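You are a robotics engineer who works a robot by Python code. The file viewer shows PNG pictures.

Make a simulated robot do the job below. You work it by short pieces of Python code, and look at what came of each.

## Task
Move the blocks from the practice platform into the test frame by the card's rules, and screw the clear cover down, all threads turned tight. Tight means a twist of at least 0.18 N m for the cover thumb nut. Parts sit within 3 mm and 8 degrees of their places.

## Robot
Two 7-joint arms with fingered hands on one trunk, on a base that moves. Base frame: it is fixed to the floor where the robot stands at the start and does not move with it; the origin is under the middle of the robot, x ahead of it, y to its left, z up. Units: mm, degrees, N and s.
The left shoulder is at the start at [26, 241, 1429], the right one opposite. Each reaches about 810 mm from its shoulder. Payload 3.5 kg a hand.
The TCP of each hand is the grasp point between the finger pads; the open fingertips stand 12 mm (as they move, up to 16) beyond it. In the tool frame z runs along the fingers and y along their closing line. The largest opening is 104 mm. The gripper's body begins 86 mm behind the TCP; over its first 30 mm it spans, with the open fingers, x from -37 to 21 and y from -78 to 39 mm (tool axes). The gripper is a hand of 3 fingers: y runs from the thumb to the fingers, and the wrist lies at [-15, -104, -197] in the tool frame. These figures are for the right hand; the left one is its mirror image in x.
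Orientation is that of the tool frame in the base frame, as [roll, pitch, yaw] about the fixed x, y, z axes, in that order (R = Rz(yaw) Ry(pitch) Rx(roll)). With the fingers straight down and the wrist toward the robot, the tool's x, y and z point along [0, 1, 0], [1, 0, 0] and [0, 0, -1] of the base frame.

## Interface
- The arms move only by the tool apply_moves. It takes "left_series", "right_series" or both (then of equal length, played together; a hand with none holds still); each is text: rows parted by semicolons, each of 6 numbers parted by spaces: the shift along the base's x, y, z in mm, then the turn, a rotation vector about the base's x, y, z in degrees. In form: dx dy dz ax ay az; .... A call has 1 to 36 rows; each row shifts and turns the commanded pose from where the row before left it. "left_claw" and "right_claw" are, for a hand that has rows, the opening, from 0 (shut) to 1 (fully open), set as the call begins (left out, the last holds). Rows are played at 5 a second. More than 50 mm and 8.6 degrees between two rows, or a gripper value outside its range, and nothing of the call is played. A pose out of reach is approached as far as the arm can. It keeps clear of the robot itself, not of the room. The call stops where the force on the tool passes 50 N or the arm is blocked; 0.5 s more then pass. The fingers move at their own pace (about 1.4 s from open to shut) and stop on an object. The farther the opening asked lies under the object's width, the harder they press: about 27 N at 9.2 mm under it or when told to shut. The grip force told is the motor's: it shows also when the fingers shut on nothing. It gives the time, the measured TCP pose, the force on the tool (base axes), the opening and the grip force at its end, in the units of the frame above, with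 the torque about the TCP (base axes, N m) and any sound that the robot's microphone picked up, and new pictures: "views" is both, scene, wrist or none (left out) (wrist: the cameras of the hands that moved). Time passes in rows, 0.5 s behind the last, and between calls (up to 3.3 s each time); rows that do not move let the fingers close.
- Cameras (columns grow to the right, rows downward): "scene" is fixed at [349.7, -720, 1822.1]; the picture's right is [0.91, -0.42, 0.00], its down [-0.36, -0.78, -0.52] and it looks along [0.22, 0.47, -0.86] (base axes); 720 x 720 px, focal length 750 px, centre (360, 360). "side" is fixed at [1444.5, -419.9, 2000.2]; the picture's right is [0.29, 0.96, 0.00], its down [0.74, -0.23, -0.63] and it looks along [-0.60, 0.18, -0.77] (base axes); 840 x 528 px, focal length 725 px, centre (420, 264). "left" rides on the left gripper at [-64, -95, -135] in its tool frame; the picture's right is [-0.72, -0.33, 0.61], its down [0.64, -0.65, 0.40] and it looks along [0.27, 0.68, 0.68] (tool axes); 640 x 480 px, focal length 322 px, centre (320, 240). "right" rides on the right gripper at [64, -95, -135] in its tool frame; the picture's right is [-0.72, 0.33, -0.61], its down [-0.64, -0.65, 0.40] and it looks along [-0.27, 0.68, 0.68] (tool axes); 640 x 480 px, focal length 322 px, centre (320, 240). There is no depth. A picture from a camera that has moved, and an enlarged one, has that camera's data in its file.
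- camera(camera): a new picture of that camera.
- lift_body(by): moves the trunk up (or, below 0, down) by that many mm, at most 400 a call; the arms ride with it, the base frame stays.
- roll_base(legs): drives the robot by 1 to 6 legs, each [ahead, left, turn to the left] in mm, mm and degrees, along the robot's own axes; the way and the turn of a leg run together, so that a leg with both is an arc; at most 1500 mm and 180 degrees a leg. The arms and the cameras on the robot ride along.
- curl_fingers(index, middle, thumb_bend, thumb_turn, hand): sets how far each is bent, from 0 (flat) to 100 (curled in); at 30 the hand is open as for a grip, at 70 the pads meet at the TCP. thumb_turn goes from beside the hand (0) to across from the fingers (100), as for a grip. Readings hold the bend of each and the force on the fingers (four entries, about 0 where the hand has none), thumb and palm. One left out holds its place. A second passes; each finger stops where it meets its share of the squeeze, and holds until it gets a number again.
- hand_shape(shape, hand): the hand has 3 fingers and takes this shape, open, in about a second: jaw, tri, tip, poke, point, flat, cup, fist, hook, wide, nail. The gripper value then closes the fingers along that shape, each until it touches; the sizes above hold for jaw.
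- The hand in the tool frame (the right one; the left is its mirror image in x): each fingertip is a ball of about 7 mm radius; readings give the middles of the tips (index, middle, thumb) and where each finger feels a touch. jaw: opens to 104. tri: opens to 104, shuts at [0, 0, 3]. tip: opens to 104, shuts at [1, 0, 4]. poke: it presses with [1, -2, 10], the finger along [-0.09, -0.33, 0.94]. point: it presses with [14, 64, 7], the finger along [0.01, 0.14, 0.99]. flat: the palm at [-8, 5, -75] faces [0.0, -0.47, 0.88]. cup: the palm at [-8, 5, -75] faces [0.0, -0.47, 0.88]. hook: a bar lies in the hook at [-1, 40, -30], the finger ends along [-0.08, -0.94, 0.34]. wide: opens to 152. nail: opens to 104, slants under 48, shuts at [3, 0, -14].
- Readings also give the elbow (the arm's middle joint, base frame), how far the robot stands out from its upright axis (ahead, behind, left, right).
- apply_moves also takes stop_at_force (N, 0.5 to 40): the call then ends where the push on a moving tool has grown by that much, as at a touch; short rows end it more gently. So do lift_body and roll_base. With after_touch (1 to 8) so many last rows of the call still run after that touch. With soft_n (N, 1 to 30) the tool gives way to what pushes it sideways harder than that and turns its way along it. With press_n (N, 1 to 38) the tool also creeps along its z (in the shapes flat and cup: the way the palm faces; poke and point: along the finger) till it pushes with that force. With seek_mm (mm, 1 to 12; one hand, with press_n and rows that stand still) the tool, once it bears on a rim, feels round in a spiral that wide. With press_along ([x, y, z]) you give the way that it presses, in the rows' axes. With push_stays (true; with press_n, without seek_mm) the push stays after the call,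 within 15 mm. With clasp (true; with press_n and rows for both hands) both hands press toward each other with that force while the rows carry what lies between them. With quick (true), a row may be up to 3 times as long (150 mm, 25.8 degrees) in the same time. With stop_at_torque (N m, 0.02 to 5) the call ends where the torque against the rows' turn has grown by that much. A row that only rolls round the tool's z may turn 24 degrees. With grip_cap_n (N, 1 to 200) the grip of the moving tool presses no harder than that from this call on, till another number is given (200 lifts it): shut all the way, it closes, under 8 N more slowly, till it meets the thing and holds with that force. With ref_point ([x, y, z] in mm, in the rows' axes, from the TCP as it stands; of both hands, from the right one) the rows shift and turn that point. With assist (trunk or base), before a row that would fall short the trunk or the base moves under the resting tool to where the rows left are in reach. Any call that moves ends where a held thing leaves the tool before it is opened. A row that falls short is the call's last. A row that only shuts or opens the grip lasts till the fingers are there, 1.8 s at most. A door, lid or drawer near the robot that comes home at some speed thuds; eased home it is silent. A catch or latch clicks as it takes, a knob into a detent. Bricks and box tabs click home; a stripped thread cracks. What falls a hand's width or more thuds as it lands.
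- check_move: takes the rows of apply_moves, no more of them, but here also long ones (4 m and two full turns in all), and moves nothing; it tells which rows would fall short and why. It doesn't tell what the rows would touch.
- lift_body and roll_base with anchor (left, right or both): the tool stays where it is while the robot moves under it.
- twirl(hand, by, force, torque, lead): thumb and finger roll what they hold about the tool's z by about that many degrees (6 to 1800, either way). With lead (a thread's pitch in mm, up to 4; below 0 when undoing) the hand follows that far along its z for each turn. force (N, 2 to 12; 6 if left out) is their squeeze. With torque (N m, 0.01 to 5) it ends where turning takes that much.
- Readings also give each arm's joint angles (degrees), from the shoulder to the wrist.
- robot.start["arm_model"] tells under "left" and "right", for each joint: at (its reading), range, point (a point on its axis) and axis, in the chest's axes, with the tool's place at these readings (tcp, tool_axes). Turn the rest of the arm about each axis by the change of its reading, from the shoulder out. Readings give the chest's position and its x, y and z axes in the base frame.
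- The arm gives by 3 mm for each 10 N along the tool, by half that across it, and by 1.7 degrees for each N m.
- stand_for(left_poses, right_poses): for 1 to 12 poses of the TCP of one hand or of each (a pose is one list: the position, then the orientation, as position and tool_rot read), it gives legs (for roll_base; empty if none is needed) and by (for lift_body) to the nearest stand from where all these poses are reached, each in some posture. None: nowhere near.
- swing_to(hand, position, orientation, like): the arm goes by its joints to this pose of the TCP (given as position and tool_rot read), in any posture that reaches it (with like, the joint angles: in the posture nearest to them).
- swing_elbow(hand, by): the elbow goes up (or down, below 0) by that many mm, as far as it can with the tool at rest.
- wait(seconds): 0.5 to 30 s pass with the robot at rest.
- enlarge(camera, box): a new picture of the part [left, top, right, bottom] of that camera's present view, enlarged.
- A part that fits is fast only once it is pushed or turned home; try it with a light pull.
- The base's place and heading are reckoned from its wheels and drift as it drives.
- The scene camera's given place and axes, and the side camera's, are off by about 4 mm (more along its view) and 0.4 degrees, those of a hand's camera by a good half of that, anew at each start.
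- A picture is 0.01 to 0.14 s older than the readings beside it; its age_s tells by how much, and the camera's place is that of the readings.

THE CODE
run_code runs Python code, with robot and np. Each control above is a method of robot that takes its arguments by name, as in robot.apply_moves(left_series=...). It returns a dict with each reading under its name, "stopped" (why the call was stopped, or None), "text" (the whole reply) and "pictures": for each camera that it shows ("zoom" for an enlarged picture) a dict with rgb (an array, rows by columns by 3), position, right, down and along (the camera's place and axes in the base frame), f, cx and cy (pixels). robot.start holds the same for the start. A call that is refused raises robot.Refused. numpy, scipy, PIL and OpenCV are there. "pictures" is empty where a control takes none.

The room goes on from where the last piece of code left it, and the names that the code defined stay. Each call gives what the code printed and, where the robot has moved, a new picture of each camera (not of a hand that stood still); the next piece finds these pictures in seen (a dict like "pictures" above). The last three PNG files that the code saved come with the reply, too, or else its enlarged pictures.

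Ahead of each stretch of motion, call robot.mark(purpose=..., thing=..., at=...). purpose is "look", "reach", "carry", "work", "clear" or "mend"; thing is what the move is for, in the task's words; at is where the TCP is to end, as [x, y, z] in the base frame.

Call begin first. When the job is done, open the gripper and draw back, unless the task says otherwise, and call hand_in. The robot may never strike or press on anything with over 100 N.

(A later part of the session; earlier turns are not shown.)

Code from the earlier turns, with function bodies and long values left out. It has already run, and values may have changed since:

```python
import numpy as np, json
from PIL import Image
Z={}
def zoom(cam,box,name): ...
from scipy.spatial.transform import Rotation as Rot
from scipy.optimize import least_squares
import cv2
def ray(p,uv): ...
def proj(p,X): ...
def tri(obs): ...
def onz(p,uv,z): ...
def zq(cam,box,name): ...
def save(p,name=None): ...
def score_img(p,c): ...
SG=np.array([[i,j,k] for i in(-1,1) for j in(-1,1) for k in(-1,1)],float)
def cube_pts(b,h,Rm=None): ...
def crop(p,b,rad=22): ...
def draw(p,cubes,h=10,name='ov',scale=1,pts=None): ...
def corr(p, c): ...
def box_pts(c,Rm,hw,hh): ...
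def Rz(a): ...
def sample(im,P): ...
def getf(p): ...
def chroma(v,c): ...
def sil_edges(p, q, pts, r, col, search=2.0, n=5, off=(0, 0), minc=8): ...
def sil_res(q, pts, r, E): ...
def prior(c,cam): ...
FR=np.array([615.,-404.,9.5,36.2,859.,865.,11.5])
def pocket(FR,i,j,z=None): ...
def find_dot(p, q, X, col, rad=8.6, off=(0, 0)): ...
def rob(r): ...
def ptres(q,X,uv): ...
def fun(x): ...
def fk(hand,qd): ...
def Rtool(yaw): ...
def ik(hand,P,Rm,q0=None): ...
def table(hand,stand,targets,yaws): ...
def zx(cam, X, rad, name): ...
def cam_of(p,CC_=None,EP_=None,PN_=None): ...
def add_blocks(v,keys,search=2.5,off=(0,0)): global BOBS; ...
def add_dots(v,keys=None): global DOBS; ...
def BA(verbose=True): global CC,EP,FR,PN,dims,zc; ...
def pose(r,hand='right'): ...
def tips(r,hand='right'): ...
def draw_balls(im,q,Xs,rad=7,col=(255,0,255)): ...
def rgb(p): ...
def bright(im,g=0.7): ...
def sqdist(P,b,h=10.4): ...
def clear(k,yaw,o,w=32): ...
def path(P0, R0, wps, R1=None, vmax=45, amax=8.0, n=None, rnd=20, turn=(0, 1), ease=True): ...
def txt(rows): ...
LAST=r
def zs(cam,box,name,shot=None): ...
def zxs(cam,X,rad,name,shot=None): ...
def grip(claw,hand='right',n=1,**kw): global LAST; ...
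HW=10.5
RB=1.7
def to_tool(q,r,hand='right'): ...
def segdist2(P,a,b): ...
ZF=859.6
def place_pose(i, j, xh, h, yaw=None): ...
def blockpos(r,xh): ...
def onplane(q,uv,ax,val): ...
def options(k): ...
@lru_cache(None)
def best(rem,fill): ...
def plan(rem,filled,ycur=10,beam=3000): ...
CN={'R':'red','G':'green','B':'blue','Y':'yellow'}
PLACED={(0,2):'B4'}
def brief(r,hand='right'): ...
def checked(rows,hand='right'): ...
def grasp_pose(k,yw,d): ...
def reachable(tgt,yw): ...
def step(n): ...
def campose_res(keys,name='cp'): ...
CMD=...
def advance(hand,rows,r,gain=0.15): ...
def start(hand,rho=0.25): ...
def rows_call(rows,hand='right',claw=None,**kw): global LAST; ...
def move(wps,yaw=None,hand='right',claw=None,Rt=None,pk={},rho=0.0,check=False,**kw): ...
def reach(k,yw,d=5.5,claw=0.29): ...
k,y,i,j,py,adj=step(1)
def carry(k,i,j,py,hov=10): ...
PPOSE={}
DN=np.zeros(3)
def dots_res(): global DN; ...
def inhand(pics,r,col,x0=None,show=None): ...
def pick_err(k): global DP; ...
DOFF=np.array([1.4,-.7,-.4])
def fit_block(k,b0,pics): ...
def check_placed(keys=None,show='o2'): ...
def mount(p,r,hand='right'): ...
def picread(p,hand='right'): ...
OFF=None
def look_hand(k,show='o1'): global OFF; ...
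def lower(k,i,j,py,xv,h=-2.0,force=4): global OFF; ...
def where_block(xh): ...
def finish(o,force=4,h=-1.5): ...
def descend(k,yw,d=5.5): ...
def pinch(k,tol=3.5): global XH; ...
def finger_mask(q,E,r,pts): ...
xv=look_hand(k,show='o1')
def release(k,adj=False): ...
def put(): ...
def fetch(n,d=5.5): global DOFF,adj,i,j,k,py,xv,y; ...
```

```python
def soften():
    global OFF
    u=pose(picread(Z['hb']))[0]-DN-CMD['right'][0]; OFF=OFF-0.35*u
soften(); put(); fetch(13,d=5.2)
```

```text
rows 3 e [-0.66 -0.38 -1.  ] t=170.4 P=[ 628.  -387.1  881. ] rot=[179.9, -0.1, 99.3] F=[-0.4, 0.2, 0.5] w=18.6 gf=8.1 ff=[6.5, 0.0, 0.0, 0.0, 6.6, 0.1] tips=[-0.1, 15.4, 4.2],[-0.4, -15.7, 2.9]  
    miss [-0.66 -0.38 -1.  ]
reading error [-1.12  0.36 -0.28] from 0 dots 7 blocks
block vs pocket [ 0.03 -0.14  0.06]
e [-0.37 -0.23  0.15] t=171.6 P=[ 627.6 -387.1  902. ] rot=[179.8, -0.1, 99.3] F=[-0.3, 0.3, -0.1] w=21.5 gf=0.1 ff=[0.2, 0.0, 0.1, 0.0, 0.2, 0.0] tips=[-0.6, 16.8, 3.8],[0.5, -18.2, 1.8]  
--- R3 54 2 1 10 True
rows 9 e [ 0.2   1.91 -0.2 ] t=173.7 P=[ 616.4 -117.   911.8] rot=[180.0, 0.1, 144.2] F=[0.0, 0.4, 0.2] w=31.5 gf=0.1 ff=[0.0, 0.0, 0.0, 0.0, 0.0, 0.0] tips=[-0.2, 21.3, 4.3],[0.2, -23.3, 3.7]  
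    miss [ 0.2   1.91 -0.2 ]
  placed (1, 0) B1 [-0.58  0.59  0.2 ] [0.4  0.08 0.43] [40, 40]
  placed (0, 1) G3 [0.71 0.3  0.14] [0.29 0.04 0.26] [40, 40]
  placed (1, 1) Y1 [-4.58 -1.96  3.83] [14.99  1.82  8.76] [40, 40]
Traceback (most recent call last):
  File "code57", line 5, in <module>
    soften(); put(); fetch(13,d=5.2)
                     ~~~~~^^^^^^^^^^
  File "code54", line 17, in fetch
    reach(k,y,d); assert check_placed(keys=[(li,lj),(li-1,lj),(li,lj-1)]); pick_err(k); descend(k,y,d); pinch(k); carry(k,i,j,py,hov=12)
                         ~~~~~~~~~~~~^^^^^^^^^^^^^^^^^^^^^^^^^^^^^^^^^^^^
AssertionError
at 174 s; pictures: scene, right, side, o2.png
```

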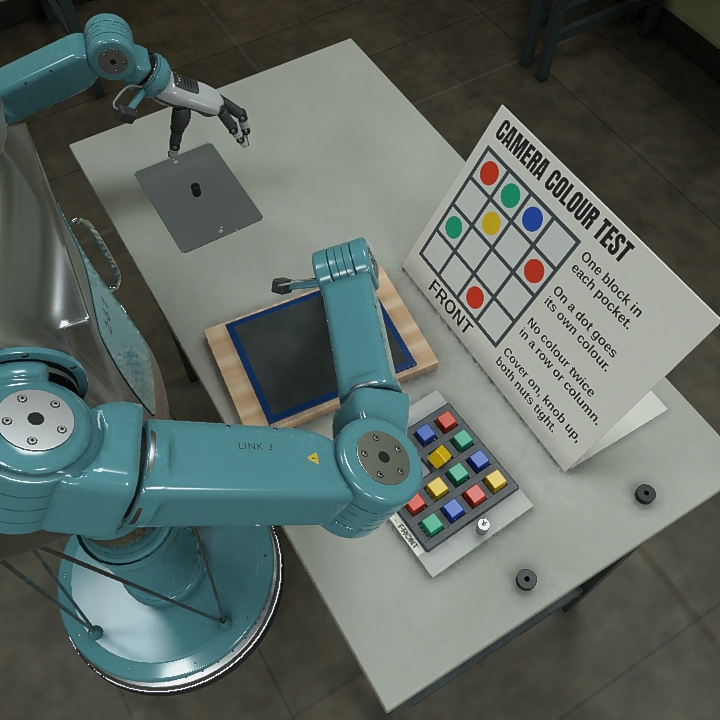

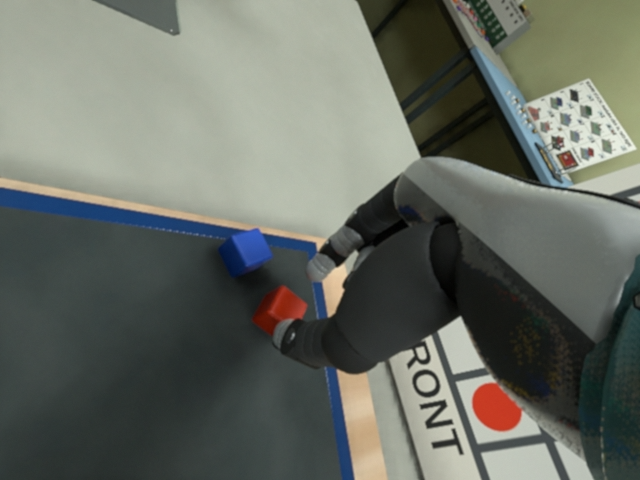

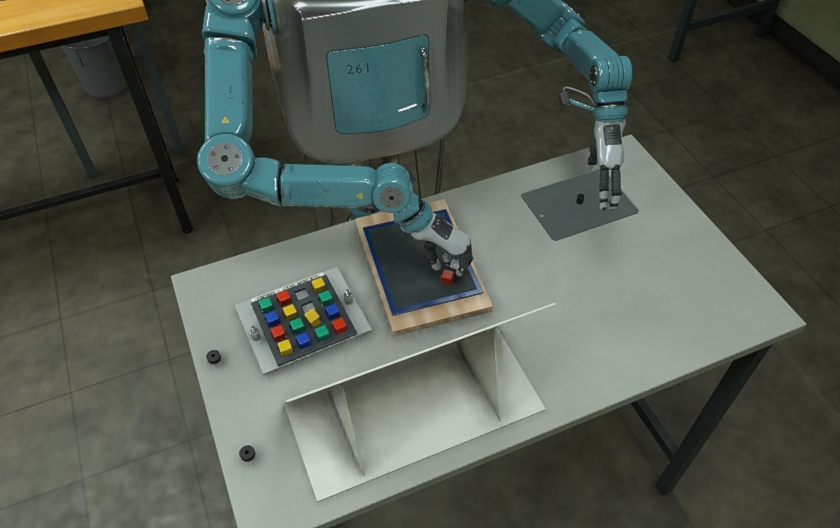

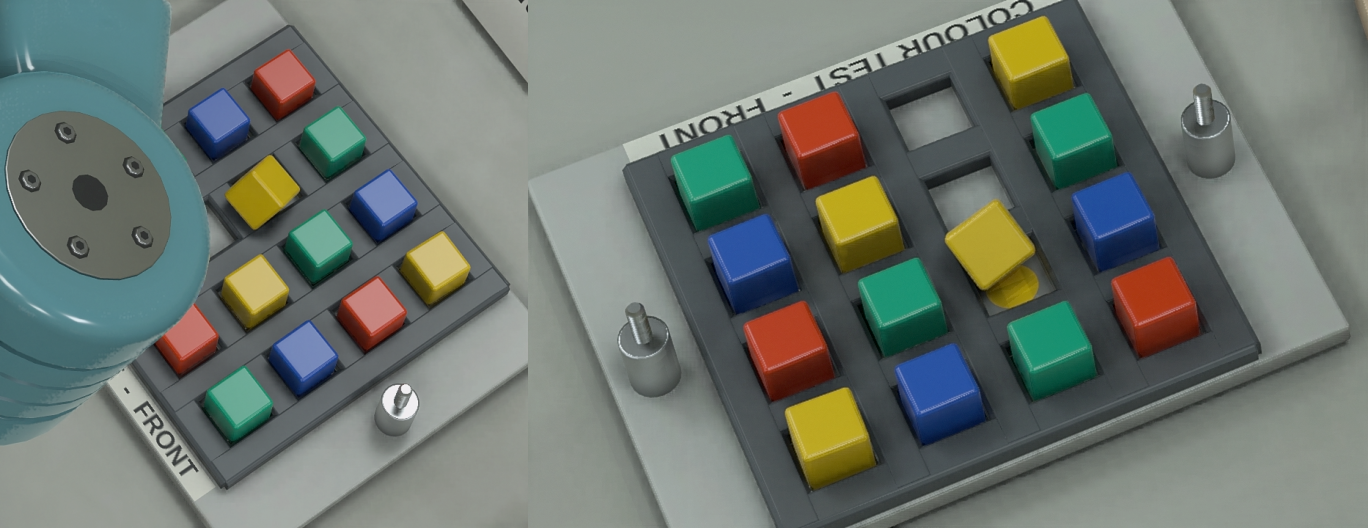

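```python
X=pocket(FR,1,1,875)
a=zxs('scene',X,20,'m_sc'); b=zxs('side',X,20,'m_sd')
def cropk(p,X,half=32,size=720):
    q=cam_of(p); c=proj(q,X); sc=q['f']/((X-q['position'])@q['along']); k=size/2/(sc*half)
    o=dict(q); M=np.array([[k,0,size/2-.5-k*(c[0]-.5)],[0,k,size/2-.5-k*(c[1]-.5)]])
    o['rgb']=cv2.warpAffine(rgb(p),M,(size,size),flags=cv2.INTER_CUBIC); o['f']=q['f']*k; o['cx']=(q['cx']-c[0])*k+size/2; o['cy']=(q['cy']-c[1])*k+size/2
    return o
ca,cb=cropk(a,X),cropk(b,X)
Image.fromarray(bright(ca['rgb'],.8)).save('o1.png'); Image.fromarray(bright(cb['rgb'],.8)).save('o2.png')
```

```text
at 174 s; pictures: o1.png, o2.png
```

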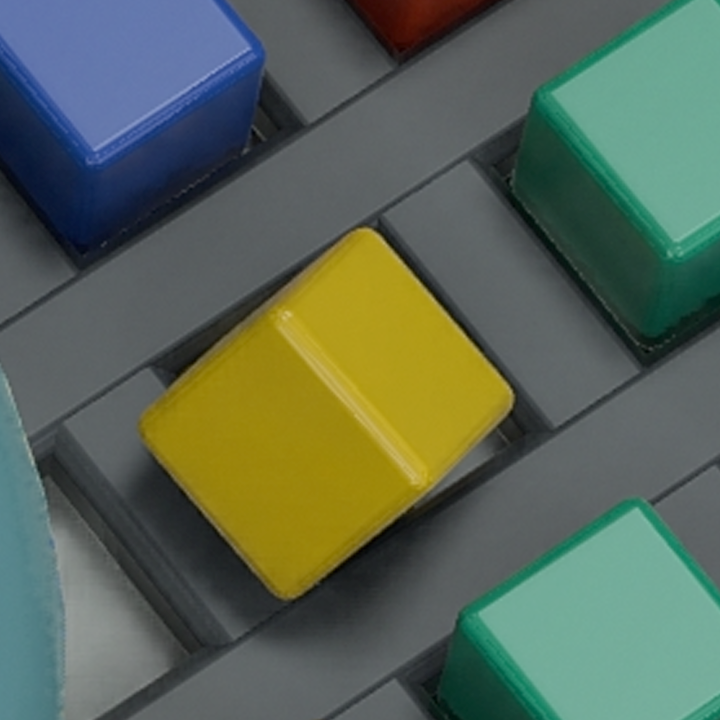

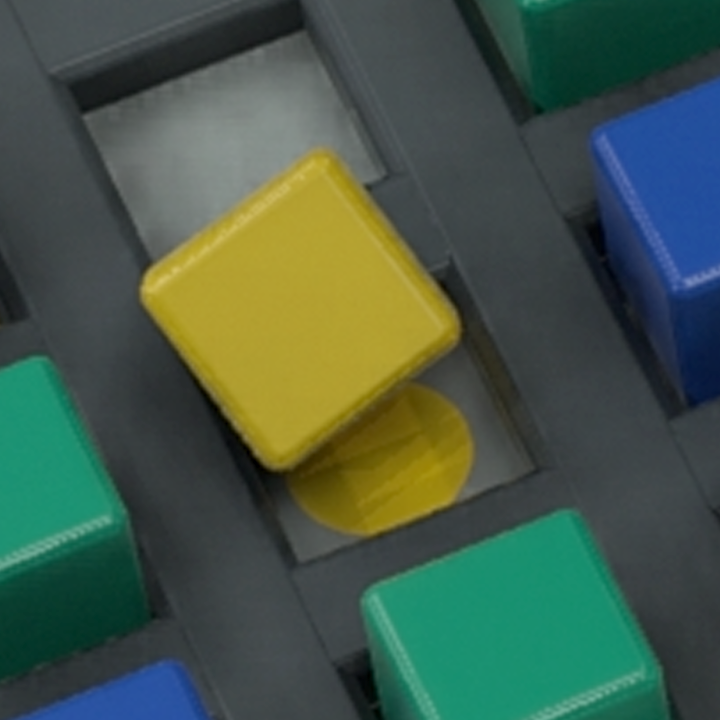

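```python
cs={'A':((281,318),(320,152)),'B':((424,484),(145,291)),'C':((510,400),(276,466)),'D':((366,232),(456,330))}
F=Rz(FR[2]); O11=pocket(FR,1,1,ZF)
pp={}
for n_,(u,v) in cs.items():
    Xp,e=tri([(ca,u),(cb,v)]); pp[n_]=Xp; print(n_,F.T@(Xp-O11),e)
ex=(pp['C']+pp['D']-pp['A']-pp['B']); ey=(pp['A']+pp['D']-pp['B']-pp['C']); ez=np.cross(ex,ey)
U,_,Vt=np.linalg.svd(np.array([ex/np.linalg.norm(ex),ey/np.linalg.norm(ey),ez/np.linalg.norm(ez)]).T); Rb=U@Vt
cb0=np.mean(list(pp.values()),0)-Rb[:,2]*9.8
def fit_free(pics,c0,R0,col):
    x=np.r_[c0,0,0,0]; mk=lambda x:box_pts(x[:3],Rot.from_rotvec(np.radians(x[3:])).as_matrix()@R0,HW-RB,HW-RB)
    Q=[cam_of(p) for p in pics]
    for se in (2.5,1.6,1.3):
        O=[sil_edges(p,q,mk(x),RB,col,search=se,n=12) for p,q in zip(pics,Q)]
        def f(y):
            res=np.concatenate([sil_res(q,mk(y),RB,E) for q,E in zip(Q,O) if len(E)])/.3
            return np.r_[np.sign(res)*np.sqrt(np.log1p(res**2)),y[3:]/8,(y[:3]-c0)/4]
        s=least_squares(f,x); x=s.x
    print([len(E) for E in O],np.median(np.abs(s.fun)))
    return x[:3],Rot.from_rotvec(np.radians(x[3:])).as_matrix()@R0
cY,RY=fit_free([a,b],cb0,Rb,'Y')
print('centre',F.T@(cY-O11)); print(F.T@RY); print(Rot.from_matrix(F.T@RY).as_euler('ZYX',degrees=True))
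print((F.T@(box_pts(cY,RY,HW-RB,HW-RB)-O11).T).T)
ims=[]
for q in (ca,cb):
    im=bright(q['rgb'],.8); uv=proj(q,box_pts(cY,RY,10.2,10.2))-.5
    for i_ in range(8):
        for j_ in range(i_):
            if np.abs(SG[i_]-SG[j_]).sum()==2: cv2.line(im,tuple(np.round(uv[i_]*16).astype(int)),tuple(np.round(uv[j_]*16).astype(int)),(255,255,255),1,cv2.LINE_AA,4)
    ims.append(im)
Image.fromarray(np.hstack(ims)).save('o1.png')
```

```text
A [-9.6   1.94 33.57] [0.27, 0.27]
B [ -6.79 -16.12  27.63] [0.02, 0.02]
C [  8.21 -10.94  16.63] [0.03, 0.03]
D [ 5.6   7.61 22.17] [0.13, 0.13]
[72, 40] 0.30546624010715157
centre [-6.28 -2.99 17.4 ]
[[ 0.79 -0.13  0.59]
 [ 0.26  0.96 -0.13]
 [-0.55  0.25  0.8 ]]
[17.8  33.41 17.62]
[[-17.31 -12.55  13.02]
 [ -6.89 -14.8   27.02]
 [-19.65   4.32  17.47]
 [ -9.23   2.07  31.47]
 [ -3.33  -8.06   3.33]
 [  7.1  -10.3   17.33]
 [ -5.66   8.81   7.78]
 [  4.76   6.56  21.78]]
at 174 s; pictures: o1.png
```

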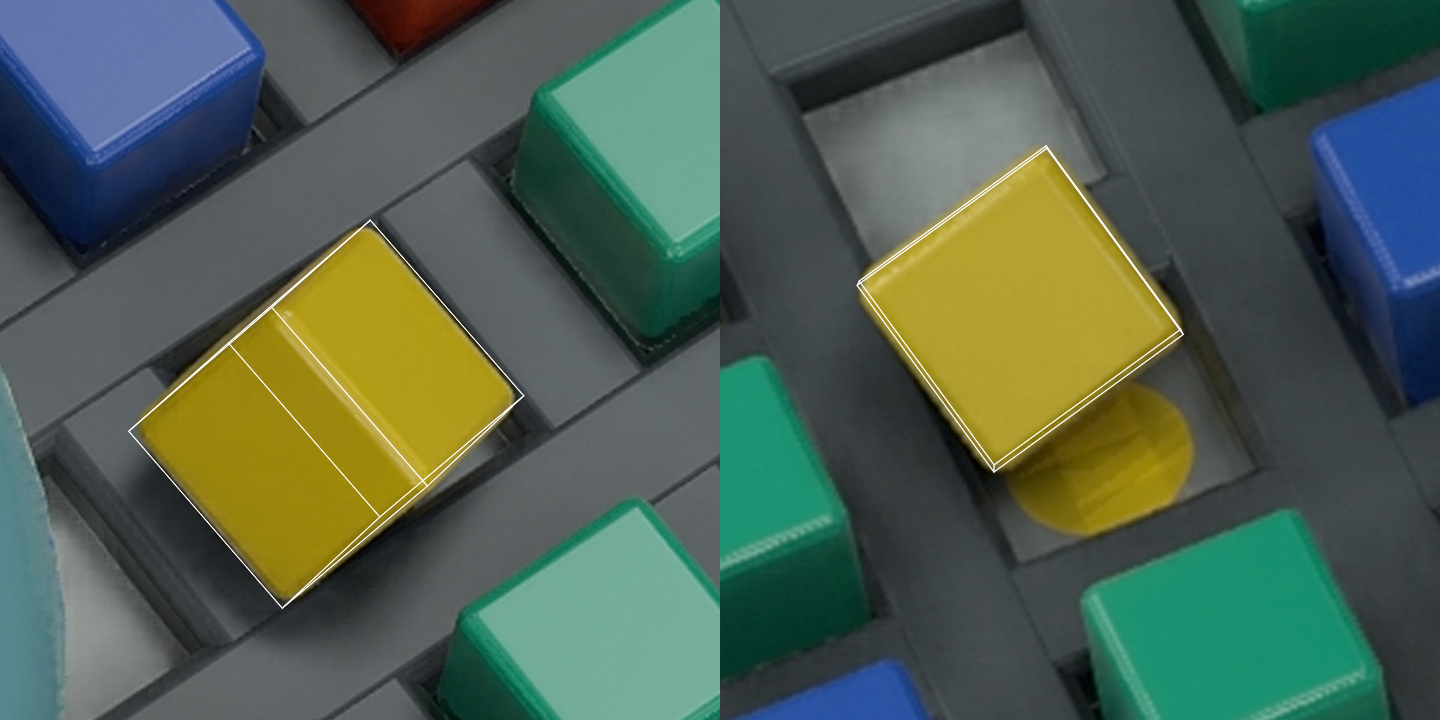

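```python
del PLACED[(1,1)]; PPOSE.pop((1,1),None)
dl=np.radians(24); ex,ey,ez=RY.T
cdir=ex*np.cos(dl)+ez*np.sin(dl); up=ez*np.cos(dl)-ex*np.sin(dl); Rm=np.array([ey,cdir,-up]).T
print(np.linalg.det(Rm),F.T@Rm)
Iopen=cY+17.3*ex+12.0*ez+1.8*cdir
TM=Iopen-Rm@np.array([0.2,21.2,4.0]); print('index',F.T@(Iopen-O11),'thumb',F.T@(TM+Rm@[0.2,-22.5,3]-O11),TM)
hov=TM+up*19
robot.mark(purpose="mend",thing="yellow block",at=TM.tolist())
C=CMD['right'][0]
move([[C[0],C[1],940],hov+up*(940-hov[2])/up[2],hov],Rt=Rm,claw=0.275,pk=dict(turn=(.05,.85),rnd=18,vmax=44),check=True)
DOFF=np.array([0.1,.3,-.5]); dots_res()
true=pose(picread(Z['hf']))[0]-DN; print('true-hover',true-hov,'true-cmd',true-CMD['right'][0])
p=zs('right',[210,230,370,350],'hb'); r_=picread(p); q=cam_of(p); Image.fromarray(draw_balls(bright(rgb(p)),q,tips(r_)[[0,2]])).save('o1.png')
```

```text
1.0 [[-0.13  0.97 -0.22]
 [ 0.96  0.18  0.22]
 [ 0.25 -0.18 -0.95]]
index [16.32  0.22 17.1 ] thumb [-25.72  -7.92  25.89] [ 626.38 -392.7   884.25]
rows 11 e [0.64 1.24 0.98] t=176.3 P=[ 631.8 -394.9  903.3] rot=[-169.5, -14.8, 107.5] F=[0.9, -0.3, -0.2] w=29.5 gf=0.0 ff=[0.0, 0.0, 0.0, 0.0, 0.0, 0.0] tips=[0.1, 20.6, 4.4],[0.2, -22.2, 3.0]  
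    miss [0.64 1.24 0.98]
reading error [ 0.09  0.36 -0.5 ] from 0 dots 8 blocks
true-hover [ 1.18  1.09 -0.02] true-cmd [ 1.09  0.91 -0.16]
at 176 s; pictures: scene, right, side, o1.png
```

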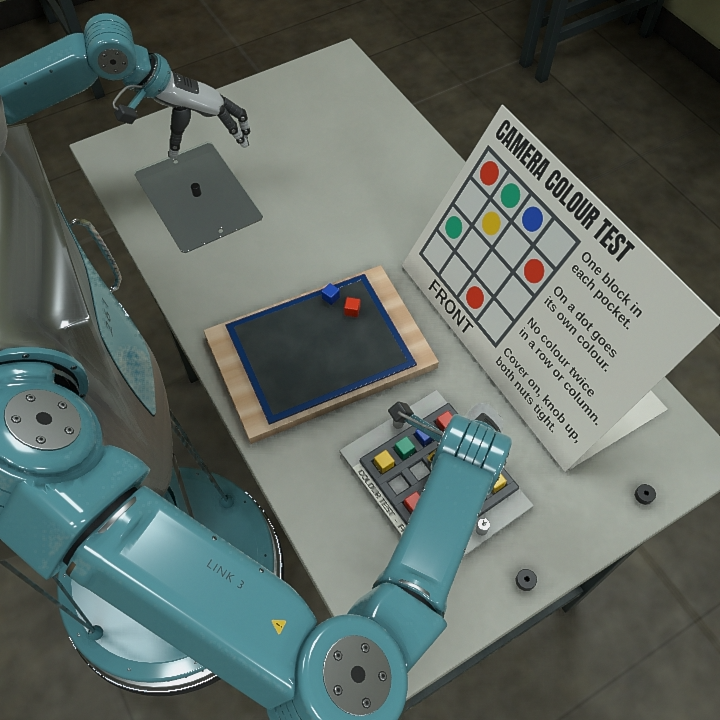

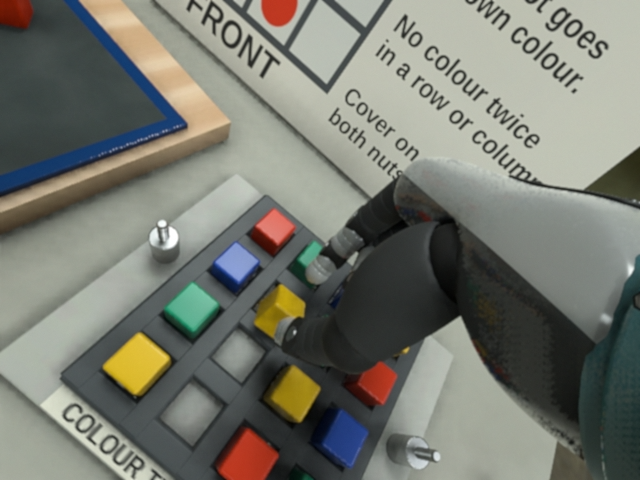

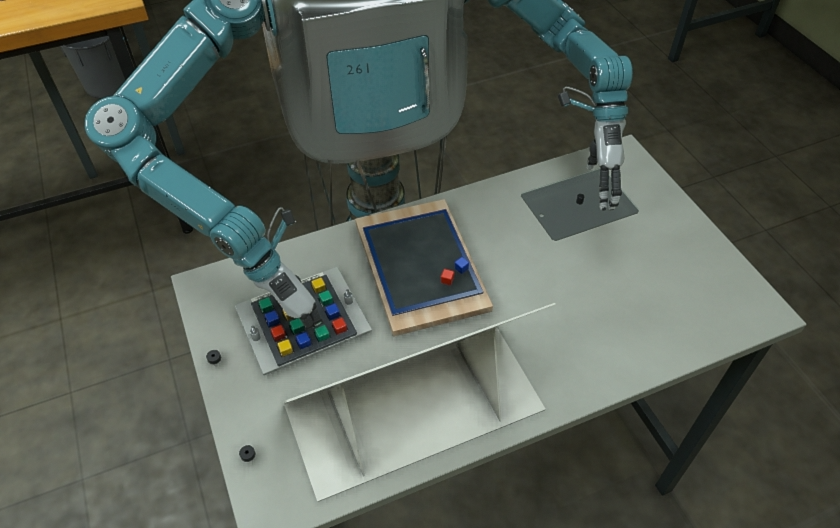

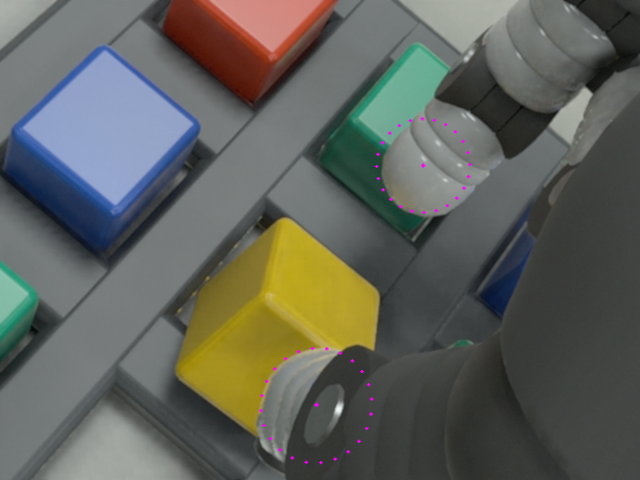

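```python
u=true-CMD['right'][0]
tgt=TM-0.7*u+cdir*0.3
move([tgt],Rt=Rm,pk=dict(n=4,ease=False),stop_at_force=2.5)
dots_res(); r_=picread(Z['hf']); true=pose(r_)[0]-DN; print('true-target (tool axes)',Rm.T@(true-TM))
p=zs('right',[210,230,370,350],'hb'); q=cam_of(p); q['position']=q['position']-DN
im=bright(rgb(p))
def wire(im,q,c,R_,h=10.2,col=(255,255,255)):
    uv=proj(q,box_pts(c,R_,h,h))-.5
    for i_ in range(8):
        for j_ in range(i_):
            if np.abs(SG[i_]-SG[j_]).sum()==2: cv2.line(im,tuple(np.round(uv[i_]*16).astype(int)),tuple(np.round(uv[j_]*16).astype(int)),col,1,cv2.LINE_AA,4)
    return im
Image.fromarray(wire(im,q,cY,RY)).save('o1.png')
```

```text
rows 4 e [ 1.3  -0.27  0.  ] t=177.9 P=[ 627.2 -393.5  886. ] rot=[-169.7, -14.7, 107.7] F=[-1.2, -0.9, 0.5] w=28.7 gf=0.0 ff=[1.8, 0.0, 0.1, 0.1, 0.0, 0.0] tips=[-1.0, 19.8, 4.1],[0.2, -22.2, 3.0] stopped in row 4 (right hand): the force on the tool changed by as much as was asked; the  
    miss [ 1.3  -0.27  1.69]
reading error [0.9  0.05 0.99] from 0 dots 9 blocks
true-target (tool axes) [ 0.15  0.09 -0.96]
at 178 s; pictures: scene, right, side, o1.png
```

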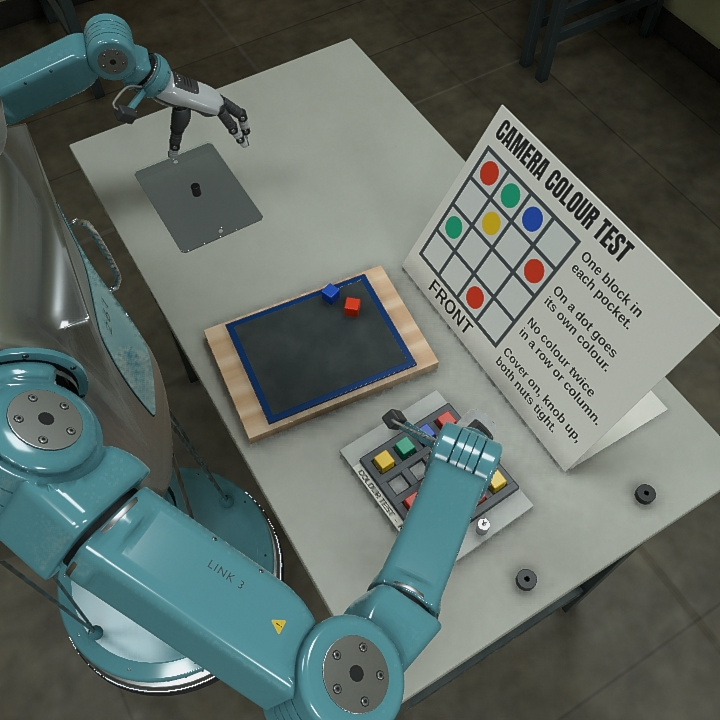

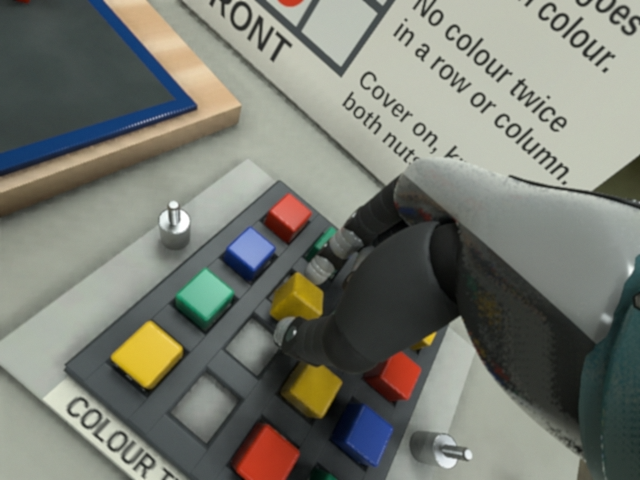

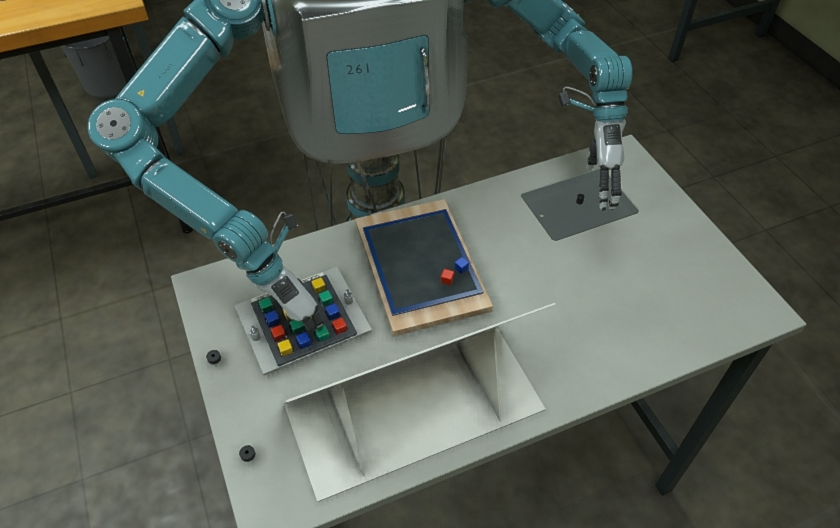

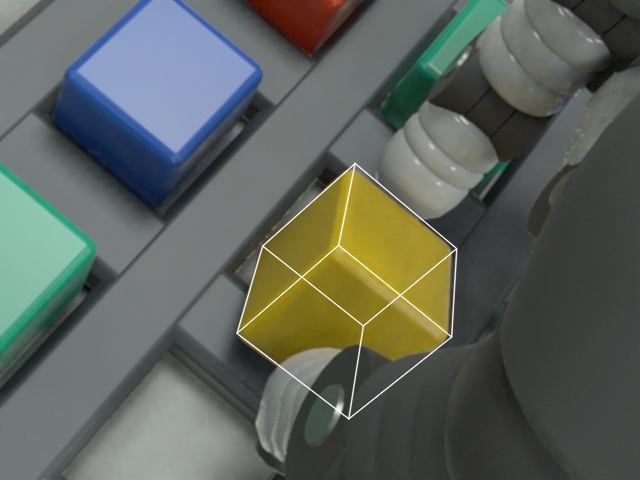

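```python
grip(0.0,grip_cap_n=8); print(LAST['text'])
p=zs('right',[210,230,370,350],'hb'); dots_res(); q=cam_of(p); q['position']=q['position']-DN
Image.fromarray(wire(bright(rgb(p)),q,cY,RY)).save('o1.png')
```

```text
t=179.2 P=[ 626.7 -391.7  885.8] rot=[-169.6, -14.7, 107.7] F=[0.3, 0.2, 1.1] w=18.3 gf=7.9 ff=[6.4, 0.0, 0.0, 0.1, 6.4, 0.0] tips=[-0.4, 16.3, 3.0],[-0.2, -18.0, 3.2]  
time: 179.2
left_position: [517.8, 239.6, 940.0]
left_tool_rot: [179.9, 0.1, 80.3]
left_force: [0.0, -0.6, 0.5]
left_mean force: [-0.02, -0.06, 0.03]
left_ft_torque: [0.02, -0.02, -0.01]
left_gripper_width: 103.7
left_finger_force: 0.1
left_shape: jaw
left_bend: [30.0, 30.0, 30.0, 97.0]
left_finger forces: [0.1, 0.0, 0.0, 0.0, 0.1, 0.1]
left_fingertips: [[-6.1, 57.6, 3.0], [10.9, 58.9, 3.9], [0.2, -59.2, 2.1]]
left_joint angles: [-20.8, 41.3, 24.1, 126.1, 49.4, -69.7, -1.2]
left_elbow: [145.2, 293.7, 1077.6]
right_position: [626.7, -391.7, 885.8]
right_tool_rot: [-169.6, -14.7, 107.7]
right_force: [0.3, 0.2, 1.1]
right_mean force: [-0.08, -0.01, 0.49]
right_ft_torque: [0.0, 0.0, 0.01]
right_gripper_width: 18.3
right_finger_force: 7.9
right_shape: tip
right_bend: [63.0, 96.0, 62.0, 100.0]
right_finger forces: [6.4, 0.0, 0.0, 0.1, 6.4, 0.0]
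right_fingertips: [[-0.4, 16.3, 3.0], [-9.1, -3.2, -52.1], [-0.2, -18.0, 3.2]]
right_touch: [[0.6, 10.1, 3.2], -, [0.2, -11.1, 4.0]]
right_joint angles: [56.1, 56.2, -76.4, 96.7, 69.6, -44.4, 25.5]
right_elbow: [368.1, -631.5, 1171.8]
right joints allow a turn about the tool's z of: [160.0, -90.0]
trunk travel left (down, up): [-381.0, 373.0]
robot x, y, heading: [165.6, -155.0, 0.1]
stands out: [527.0, 240.0, 517.0, 546.0]
chest position: [193.8, -156.7, 1287.6]
chest axes: [[0.9974, -0.0029, -0.0717], [0.0029, 1.0, 0.0], [0.0717, -0.0002, 0.9974]]
reading error [ 0.1  -0.17 -0.91] from 0 dots 9 blocks
at 179 s; pictures: scene, right, side, o1.png
```

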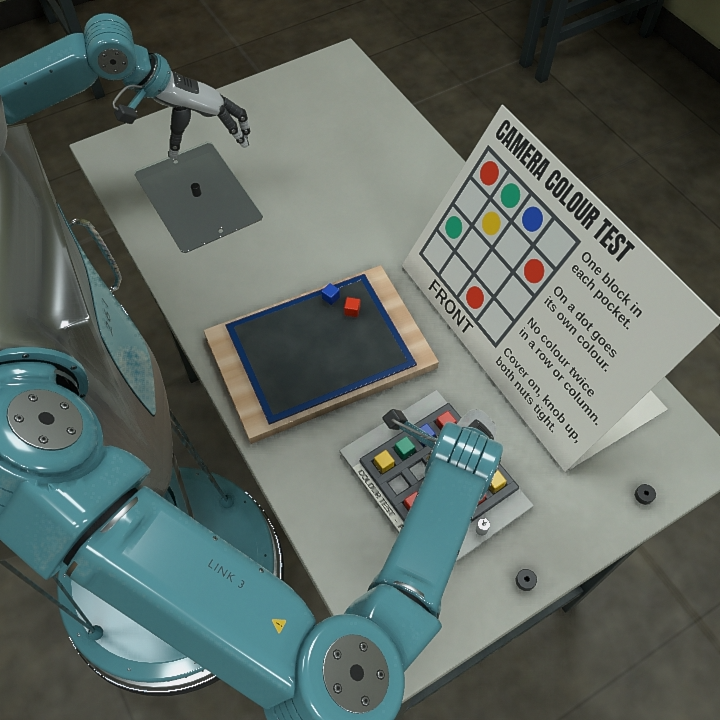

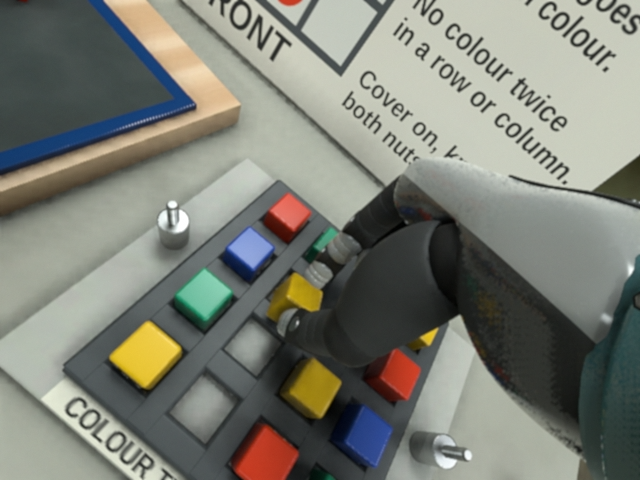

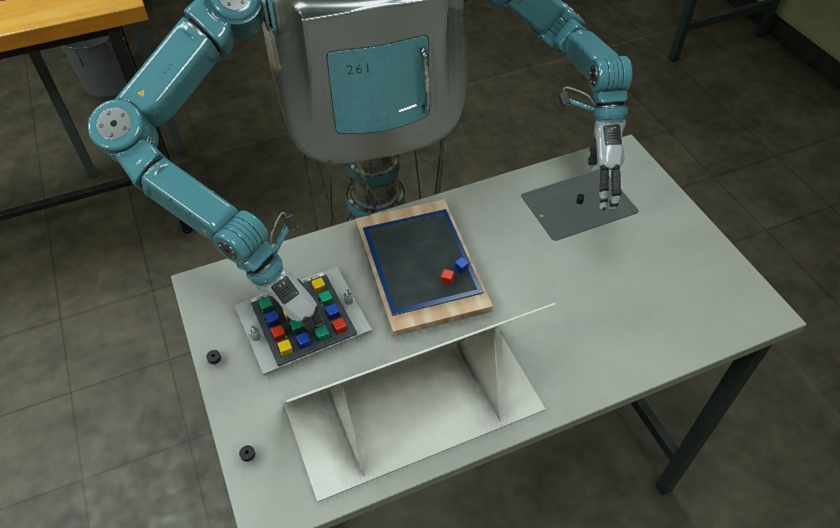

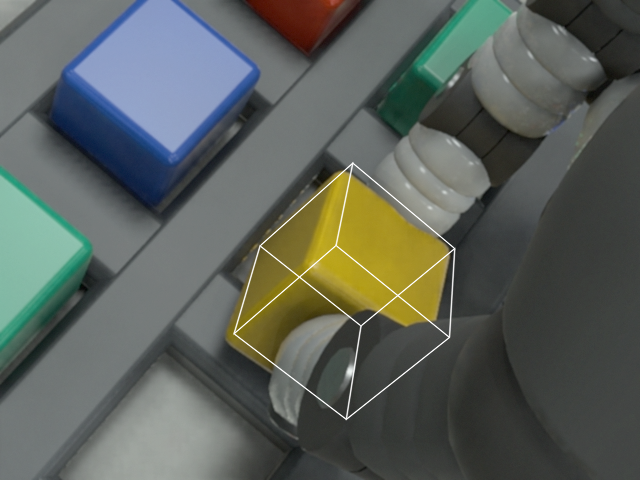

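```python
def inhand_free(pics,r,col,c0,R0,sig=(1.5,1.0,1.5),rs=8,show='o1'):
    Q=[]
    for p in pics:
        q=cam_of(dict(p,shot=None))
        if p['cam']!='right': q['position']=q['position']+DN
        Q.append(to_tool(q,r))
    x=np.r_[c0,0,0,0]; Rf=lambda x:Rot.from_rotvec(np.radians(x[3:6])).as_matrix()@R0
    mk=lambda x:box_pts(x[:3],Rf(x),HW-RB,HW-RB)
    for se in (3.5,2.5,1.6,1.4):
        O=[]
        for p,q in zip(pics,Q):
            E=sil_edges(p,q,mk(x),RB,col,search=se,n=12)
            if len(E): E=E[finger_mask(q,E,r,None)]
            O.append(E)
        def f(y):
            res=np.concatenate([sil_res(q,mk(y),RB,E) for q,E in zip(Q,O) if len(E)])/.3
            return np.r_[np.sign(res)*np.sqrt(np.log1p(res**2)),y[3:]/rs,(y[:3]-c0)/np.array(sig)]
        s=least_squares(f,x); x=s.x
    sd=np.sqrt(np.diag(np.linalg.inv(s.jac.T@s.jac)))
    print('in hand',x[:3],np.degrees(Rot.from_matrix(Rf(x)).as_rotvec()),'sd',sd,[len(E) for E in O])
    ims=[]
    for p,q,E in zip(pics,Q,O):
        c=proj(q,x[:3]); sc=q['f']/((x[:3]-q['position'])@q['along']); k_=250/(sc*28)
        M=np.array([[k_,0,249.5-k_*(c[0]-.5)],[0,k_,249.5-k_*(c[1]-.5)]]); im=cv2.warpAffine(bright(rgb(p)),M,(500,500),flags=cv2.INTER_CUBIC)
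        q2=dict(q,f=q['f']*k_,cx=(q['cx']-c[0])*k_+250,cy=(q['cy']-c[1])*k_+250); wire(im,q2,x[:3],Rf(x))
        for u in (E[:,2:]-c)*k_+250: cv2.circle(im,tuple(np.round(u).astype(int)),2,(255,0,255),-1)
        ims.append(im)
    Image.fromarray(np.hstack(ims)).save(show+'.png')
    return x[:3],Rf(x)
r_=picread(Z['hb']); P,R_=pose(r_)
c_t=R_.T@(cY+DN-P); Rb_t=R_.T@RY@np.array([[0,1,0],[1,0,0],[0,0,-1.]])
print(c_t,np.degrees(Rot.from_matrix(Rb_t).as_rotvec()))
R0=Rot.from_rotvec(Rot.from_matrix(Rb_t).as_rotvec()*0.65).as_matrix()
c1,R1=inhand_free([Z['hb']],r_,'Y',c_t+[0,-1,1],R0)
```

```text
[ 0.47 -1.84  8.64] [24.18 -0.02  0.06]
in hand [ 0.98 -2.58  9.79] [16.4  -3.2  -0.51] sd [0.29 0.51 0.74 3.04 1.22 0.99] [41]
at 179 s; pictures: o1.png
```

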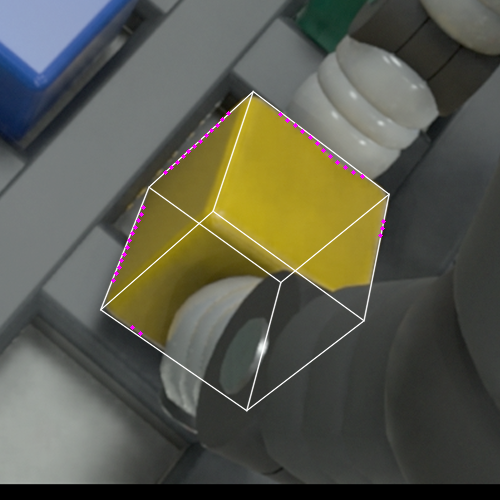

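```python
Rlev=Rtool(FR[2])@R1.T
C,RC=CMD['right']; cb_now=C+RC@c1
rv=Rot.from_matrix(Rlev@RC.T).as_rotvec(); print(np.degrees(rv))
cs_=[cb_now+up*4,cb_now+up*10,pocket(FR,1,1,ZF+28.5)+F@[-3,-2,0],pocket(FR,1,1,ZF+28.5)+F@[-1.5,-1,0],pocket(FR,1,1,ZF+27),pocket(FR,1,1,ZF+24.5),pocket(FR,1,1,ZF+23.5)]
ws=[0,.05,.27,.52,.77,.95,1]
rows=[];Pp=C;wp=0
for c_,w in zip(cs_,ws):
    Rw=Rot.from_rotvec(rv*w).as_matrix()@RC; Pn=c_-Rw@c1
    rows.append(np.r_[Pn-Pp,np.degrees(rv)*(w-wp)]); Pp=Pn; wp=w
rows=np.array(rows); print(rows)
checked(rows)
robot.mark(purpose="mend",thing="yellow block",at=(Pp-[0,0,11]).tolist())
rows_call(rows)
dots_res(); p=zs('right',[210,230,370,350],'hb'); r_=picread(p); T=tips(r_)[[0,2]].mean(0)
c1,R1=inhand_free([p,zxs('side',T,20,'sd_h'),zxs('scene',T,20,'sc_h')],r_,'Y',c1,R1,sig=(1,1,1),rs=5)
P,R_=pose(r_); print('block vs pocket',F.T@(P+R_@c1-DN-pocket(FR,1,1,ZF+HW)),'tilt',np.degrees(Rot.from_matrix(F.T@R_@R1@Rtool(FR[2]).T@F).as_rotvec()))
```

```text
[ -4.63 -28.67 -11.99]
[[ 1.01 -0.72  3.8  -0.   -0.   -0.  ]
 [ 1.27 -1.1   5.84 -0.23 -1.43 -0.6 ]
 [ 1.65  3.25  1.7  -1.02 -6.31 -2.64]
 [ 0.03  1.26  0.44 -1.16 -7.17 -3.  ]
 [-0.01  1.34 -1.23 -1.16 -7.17 -3.  ]
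 [-0.96  0.12 -2.41 -0.83 -5.16 -2.16]
 [-0.27  0.04 -0.99 -0.23 -1.43 -0.6 ]]
e [ 0.29 -0.2   0.95] t=181.1 P=[ 629.1 -389.3  894.1] rot=[163.5, -3.1, 99.8] F=[-0.1, -0.4, -0.6] w=18.0 gf=7.7 ff=[6.3, 0.0, 0.0, 0.0, 6.3, 0.0] tips=[-0.4, 16.3, 3.0],[-0.2, -18.0, 3.2]  
reading error [ 1.1   0.18 -2.11] from 0 dots 8 blocks
in hand [ 0.98 -2.98  9.86] [14.04 -3.1  -1.45] sd [0.18 0.3  0.35 2.71 1.16 0.91] [38, 10, 2]
block vs pocket [ 1.03 -0.76 13.43] tilt [-0.15 -2.5   1.16]
at 181 s; pictures: scene, right, side, o1.png
```

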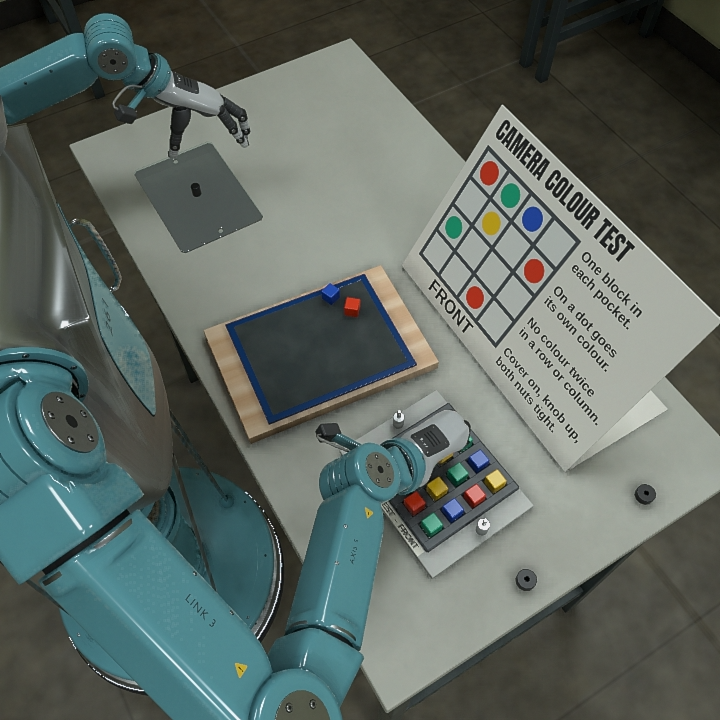

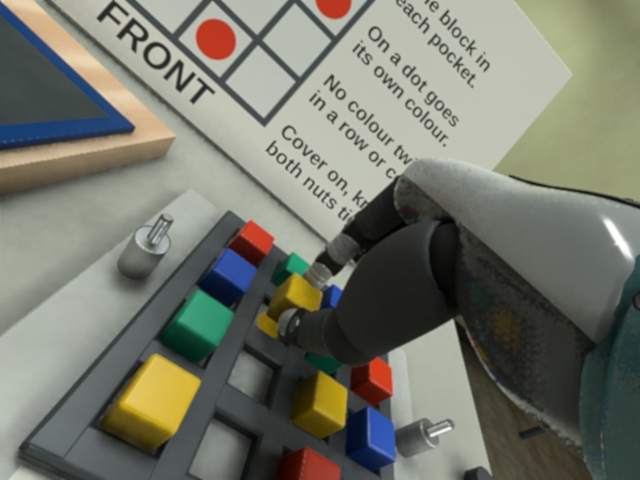

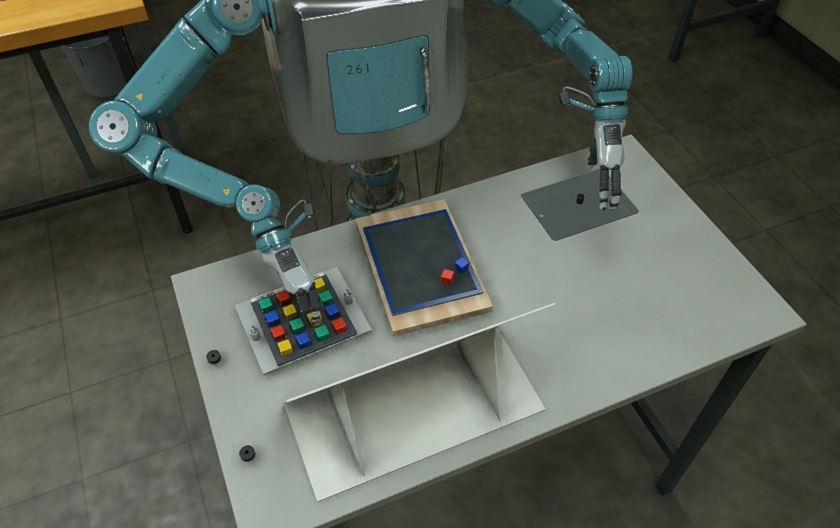

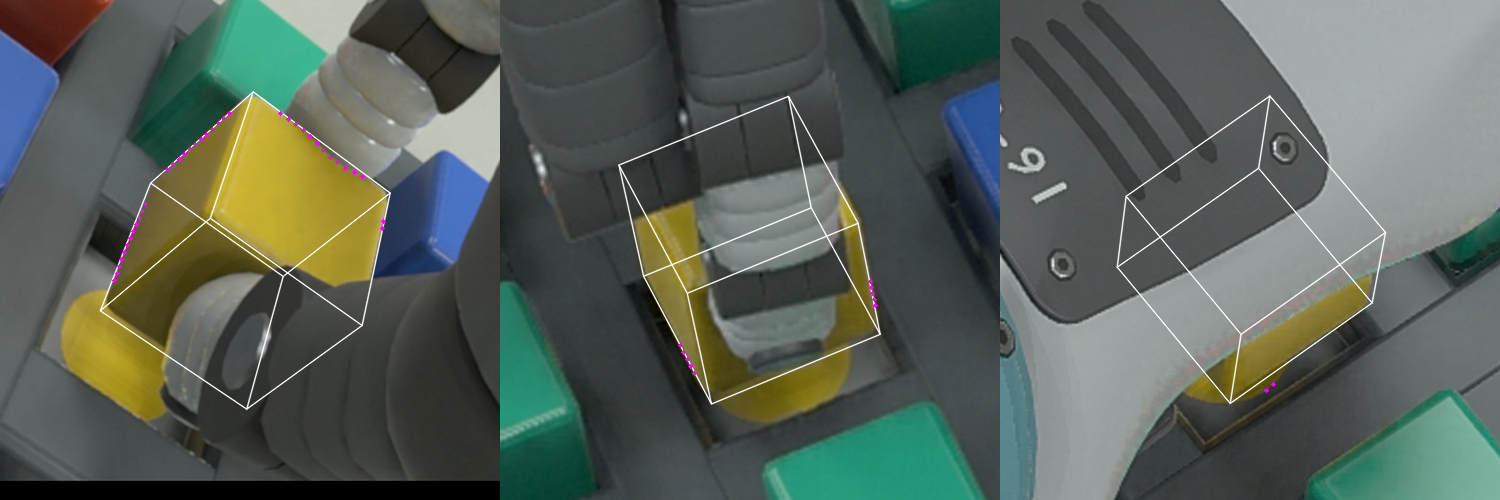

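```python
OFF=P+R_@c1-DN-pocket(FR,1,1,ZF+HW); u=P-DN-CMD['right'][0]; print(u); OFF=OFF-0.3*u
rot=F@np.array([0,1.2,-0.6])
rows_call([[-OFF[0],-OFF[1],-3.5,*rot],[0,0,-3.5,0,0,0],[0,0,-3.5,0,0,0],[0,0,-OFF[2]+10.5-0.5,0,0,0]],stop_at_force=3.5)
dots_res(); p=zs('right',[210,230,370,350],'hb'); r_=picread(p); P,R_=pose(r_)
print('block vs pocket',F.T@(P+R_@c1-DN-pocket(FR,1,1,ZF+HW)))
q=cam_of(p); q['position']=q['position']-DN
Image.fromarray(wire(bright(rgb(p)),q,pocket(FR,1,1,ZF+HW+.2),F)).save('o1.png')
```

```text
[ 1.44 -0.48  0.47]
e [ 0.76 -0.71  0.  ] t=182.6 P=[ 628.9 -389.4  882.8] rot=[164.7, -3.2, 98.8] F=[-0.2, 1.1, 0.8] w=17.8 gf=8.5 ff=[6.8, 0.0, 0.0, 0.0, 8.2, 0.0] tips=[1.1, 14.2, 4.4],[-0.2, -18.0, 3.2] stopped in row 4 (right hand): the force on the tool changed by as much as was asked; the  
reading error [ 0.09 -1.04  0.48] from 0 dots 8 blocks
block vs pocket [0.3  0.13 3.35]
at 183 s; pictures: scene, right, side, o1.png
```

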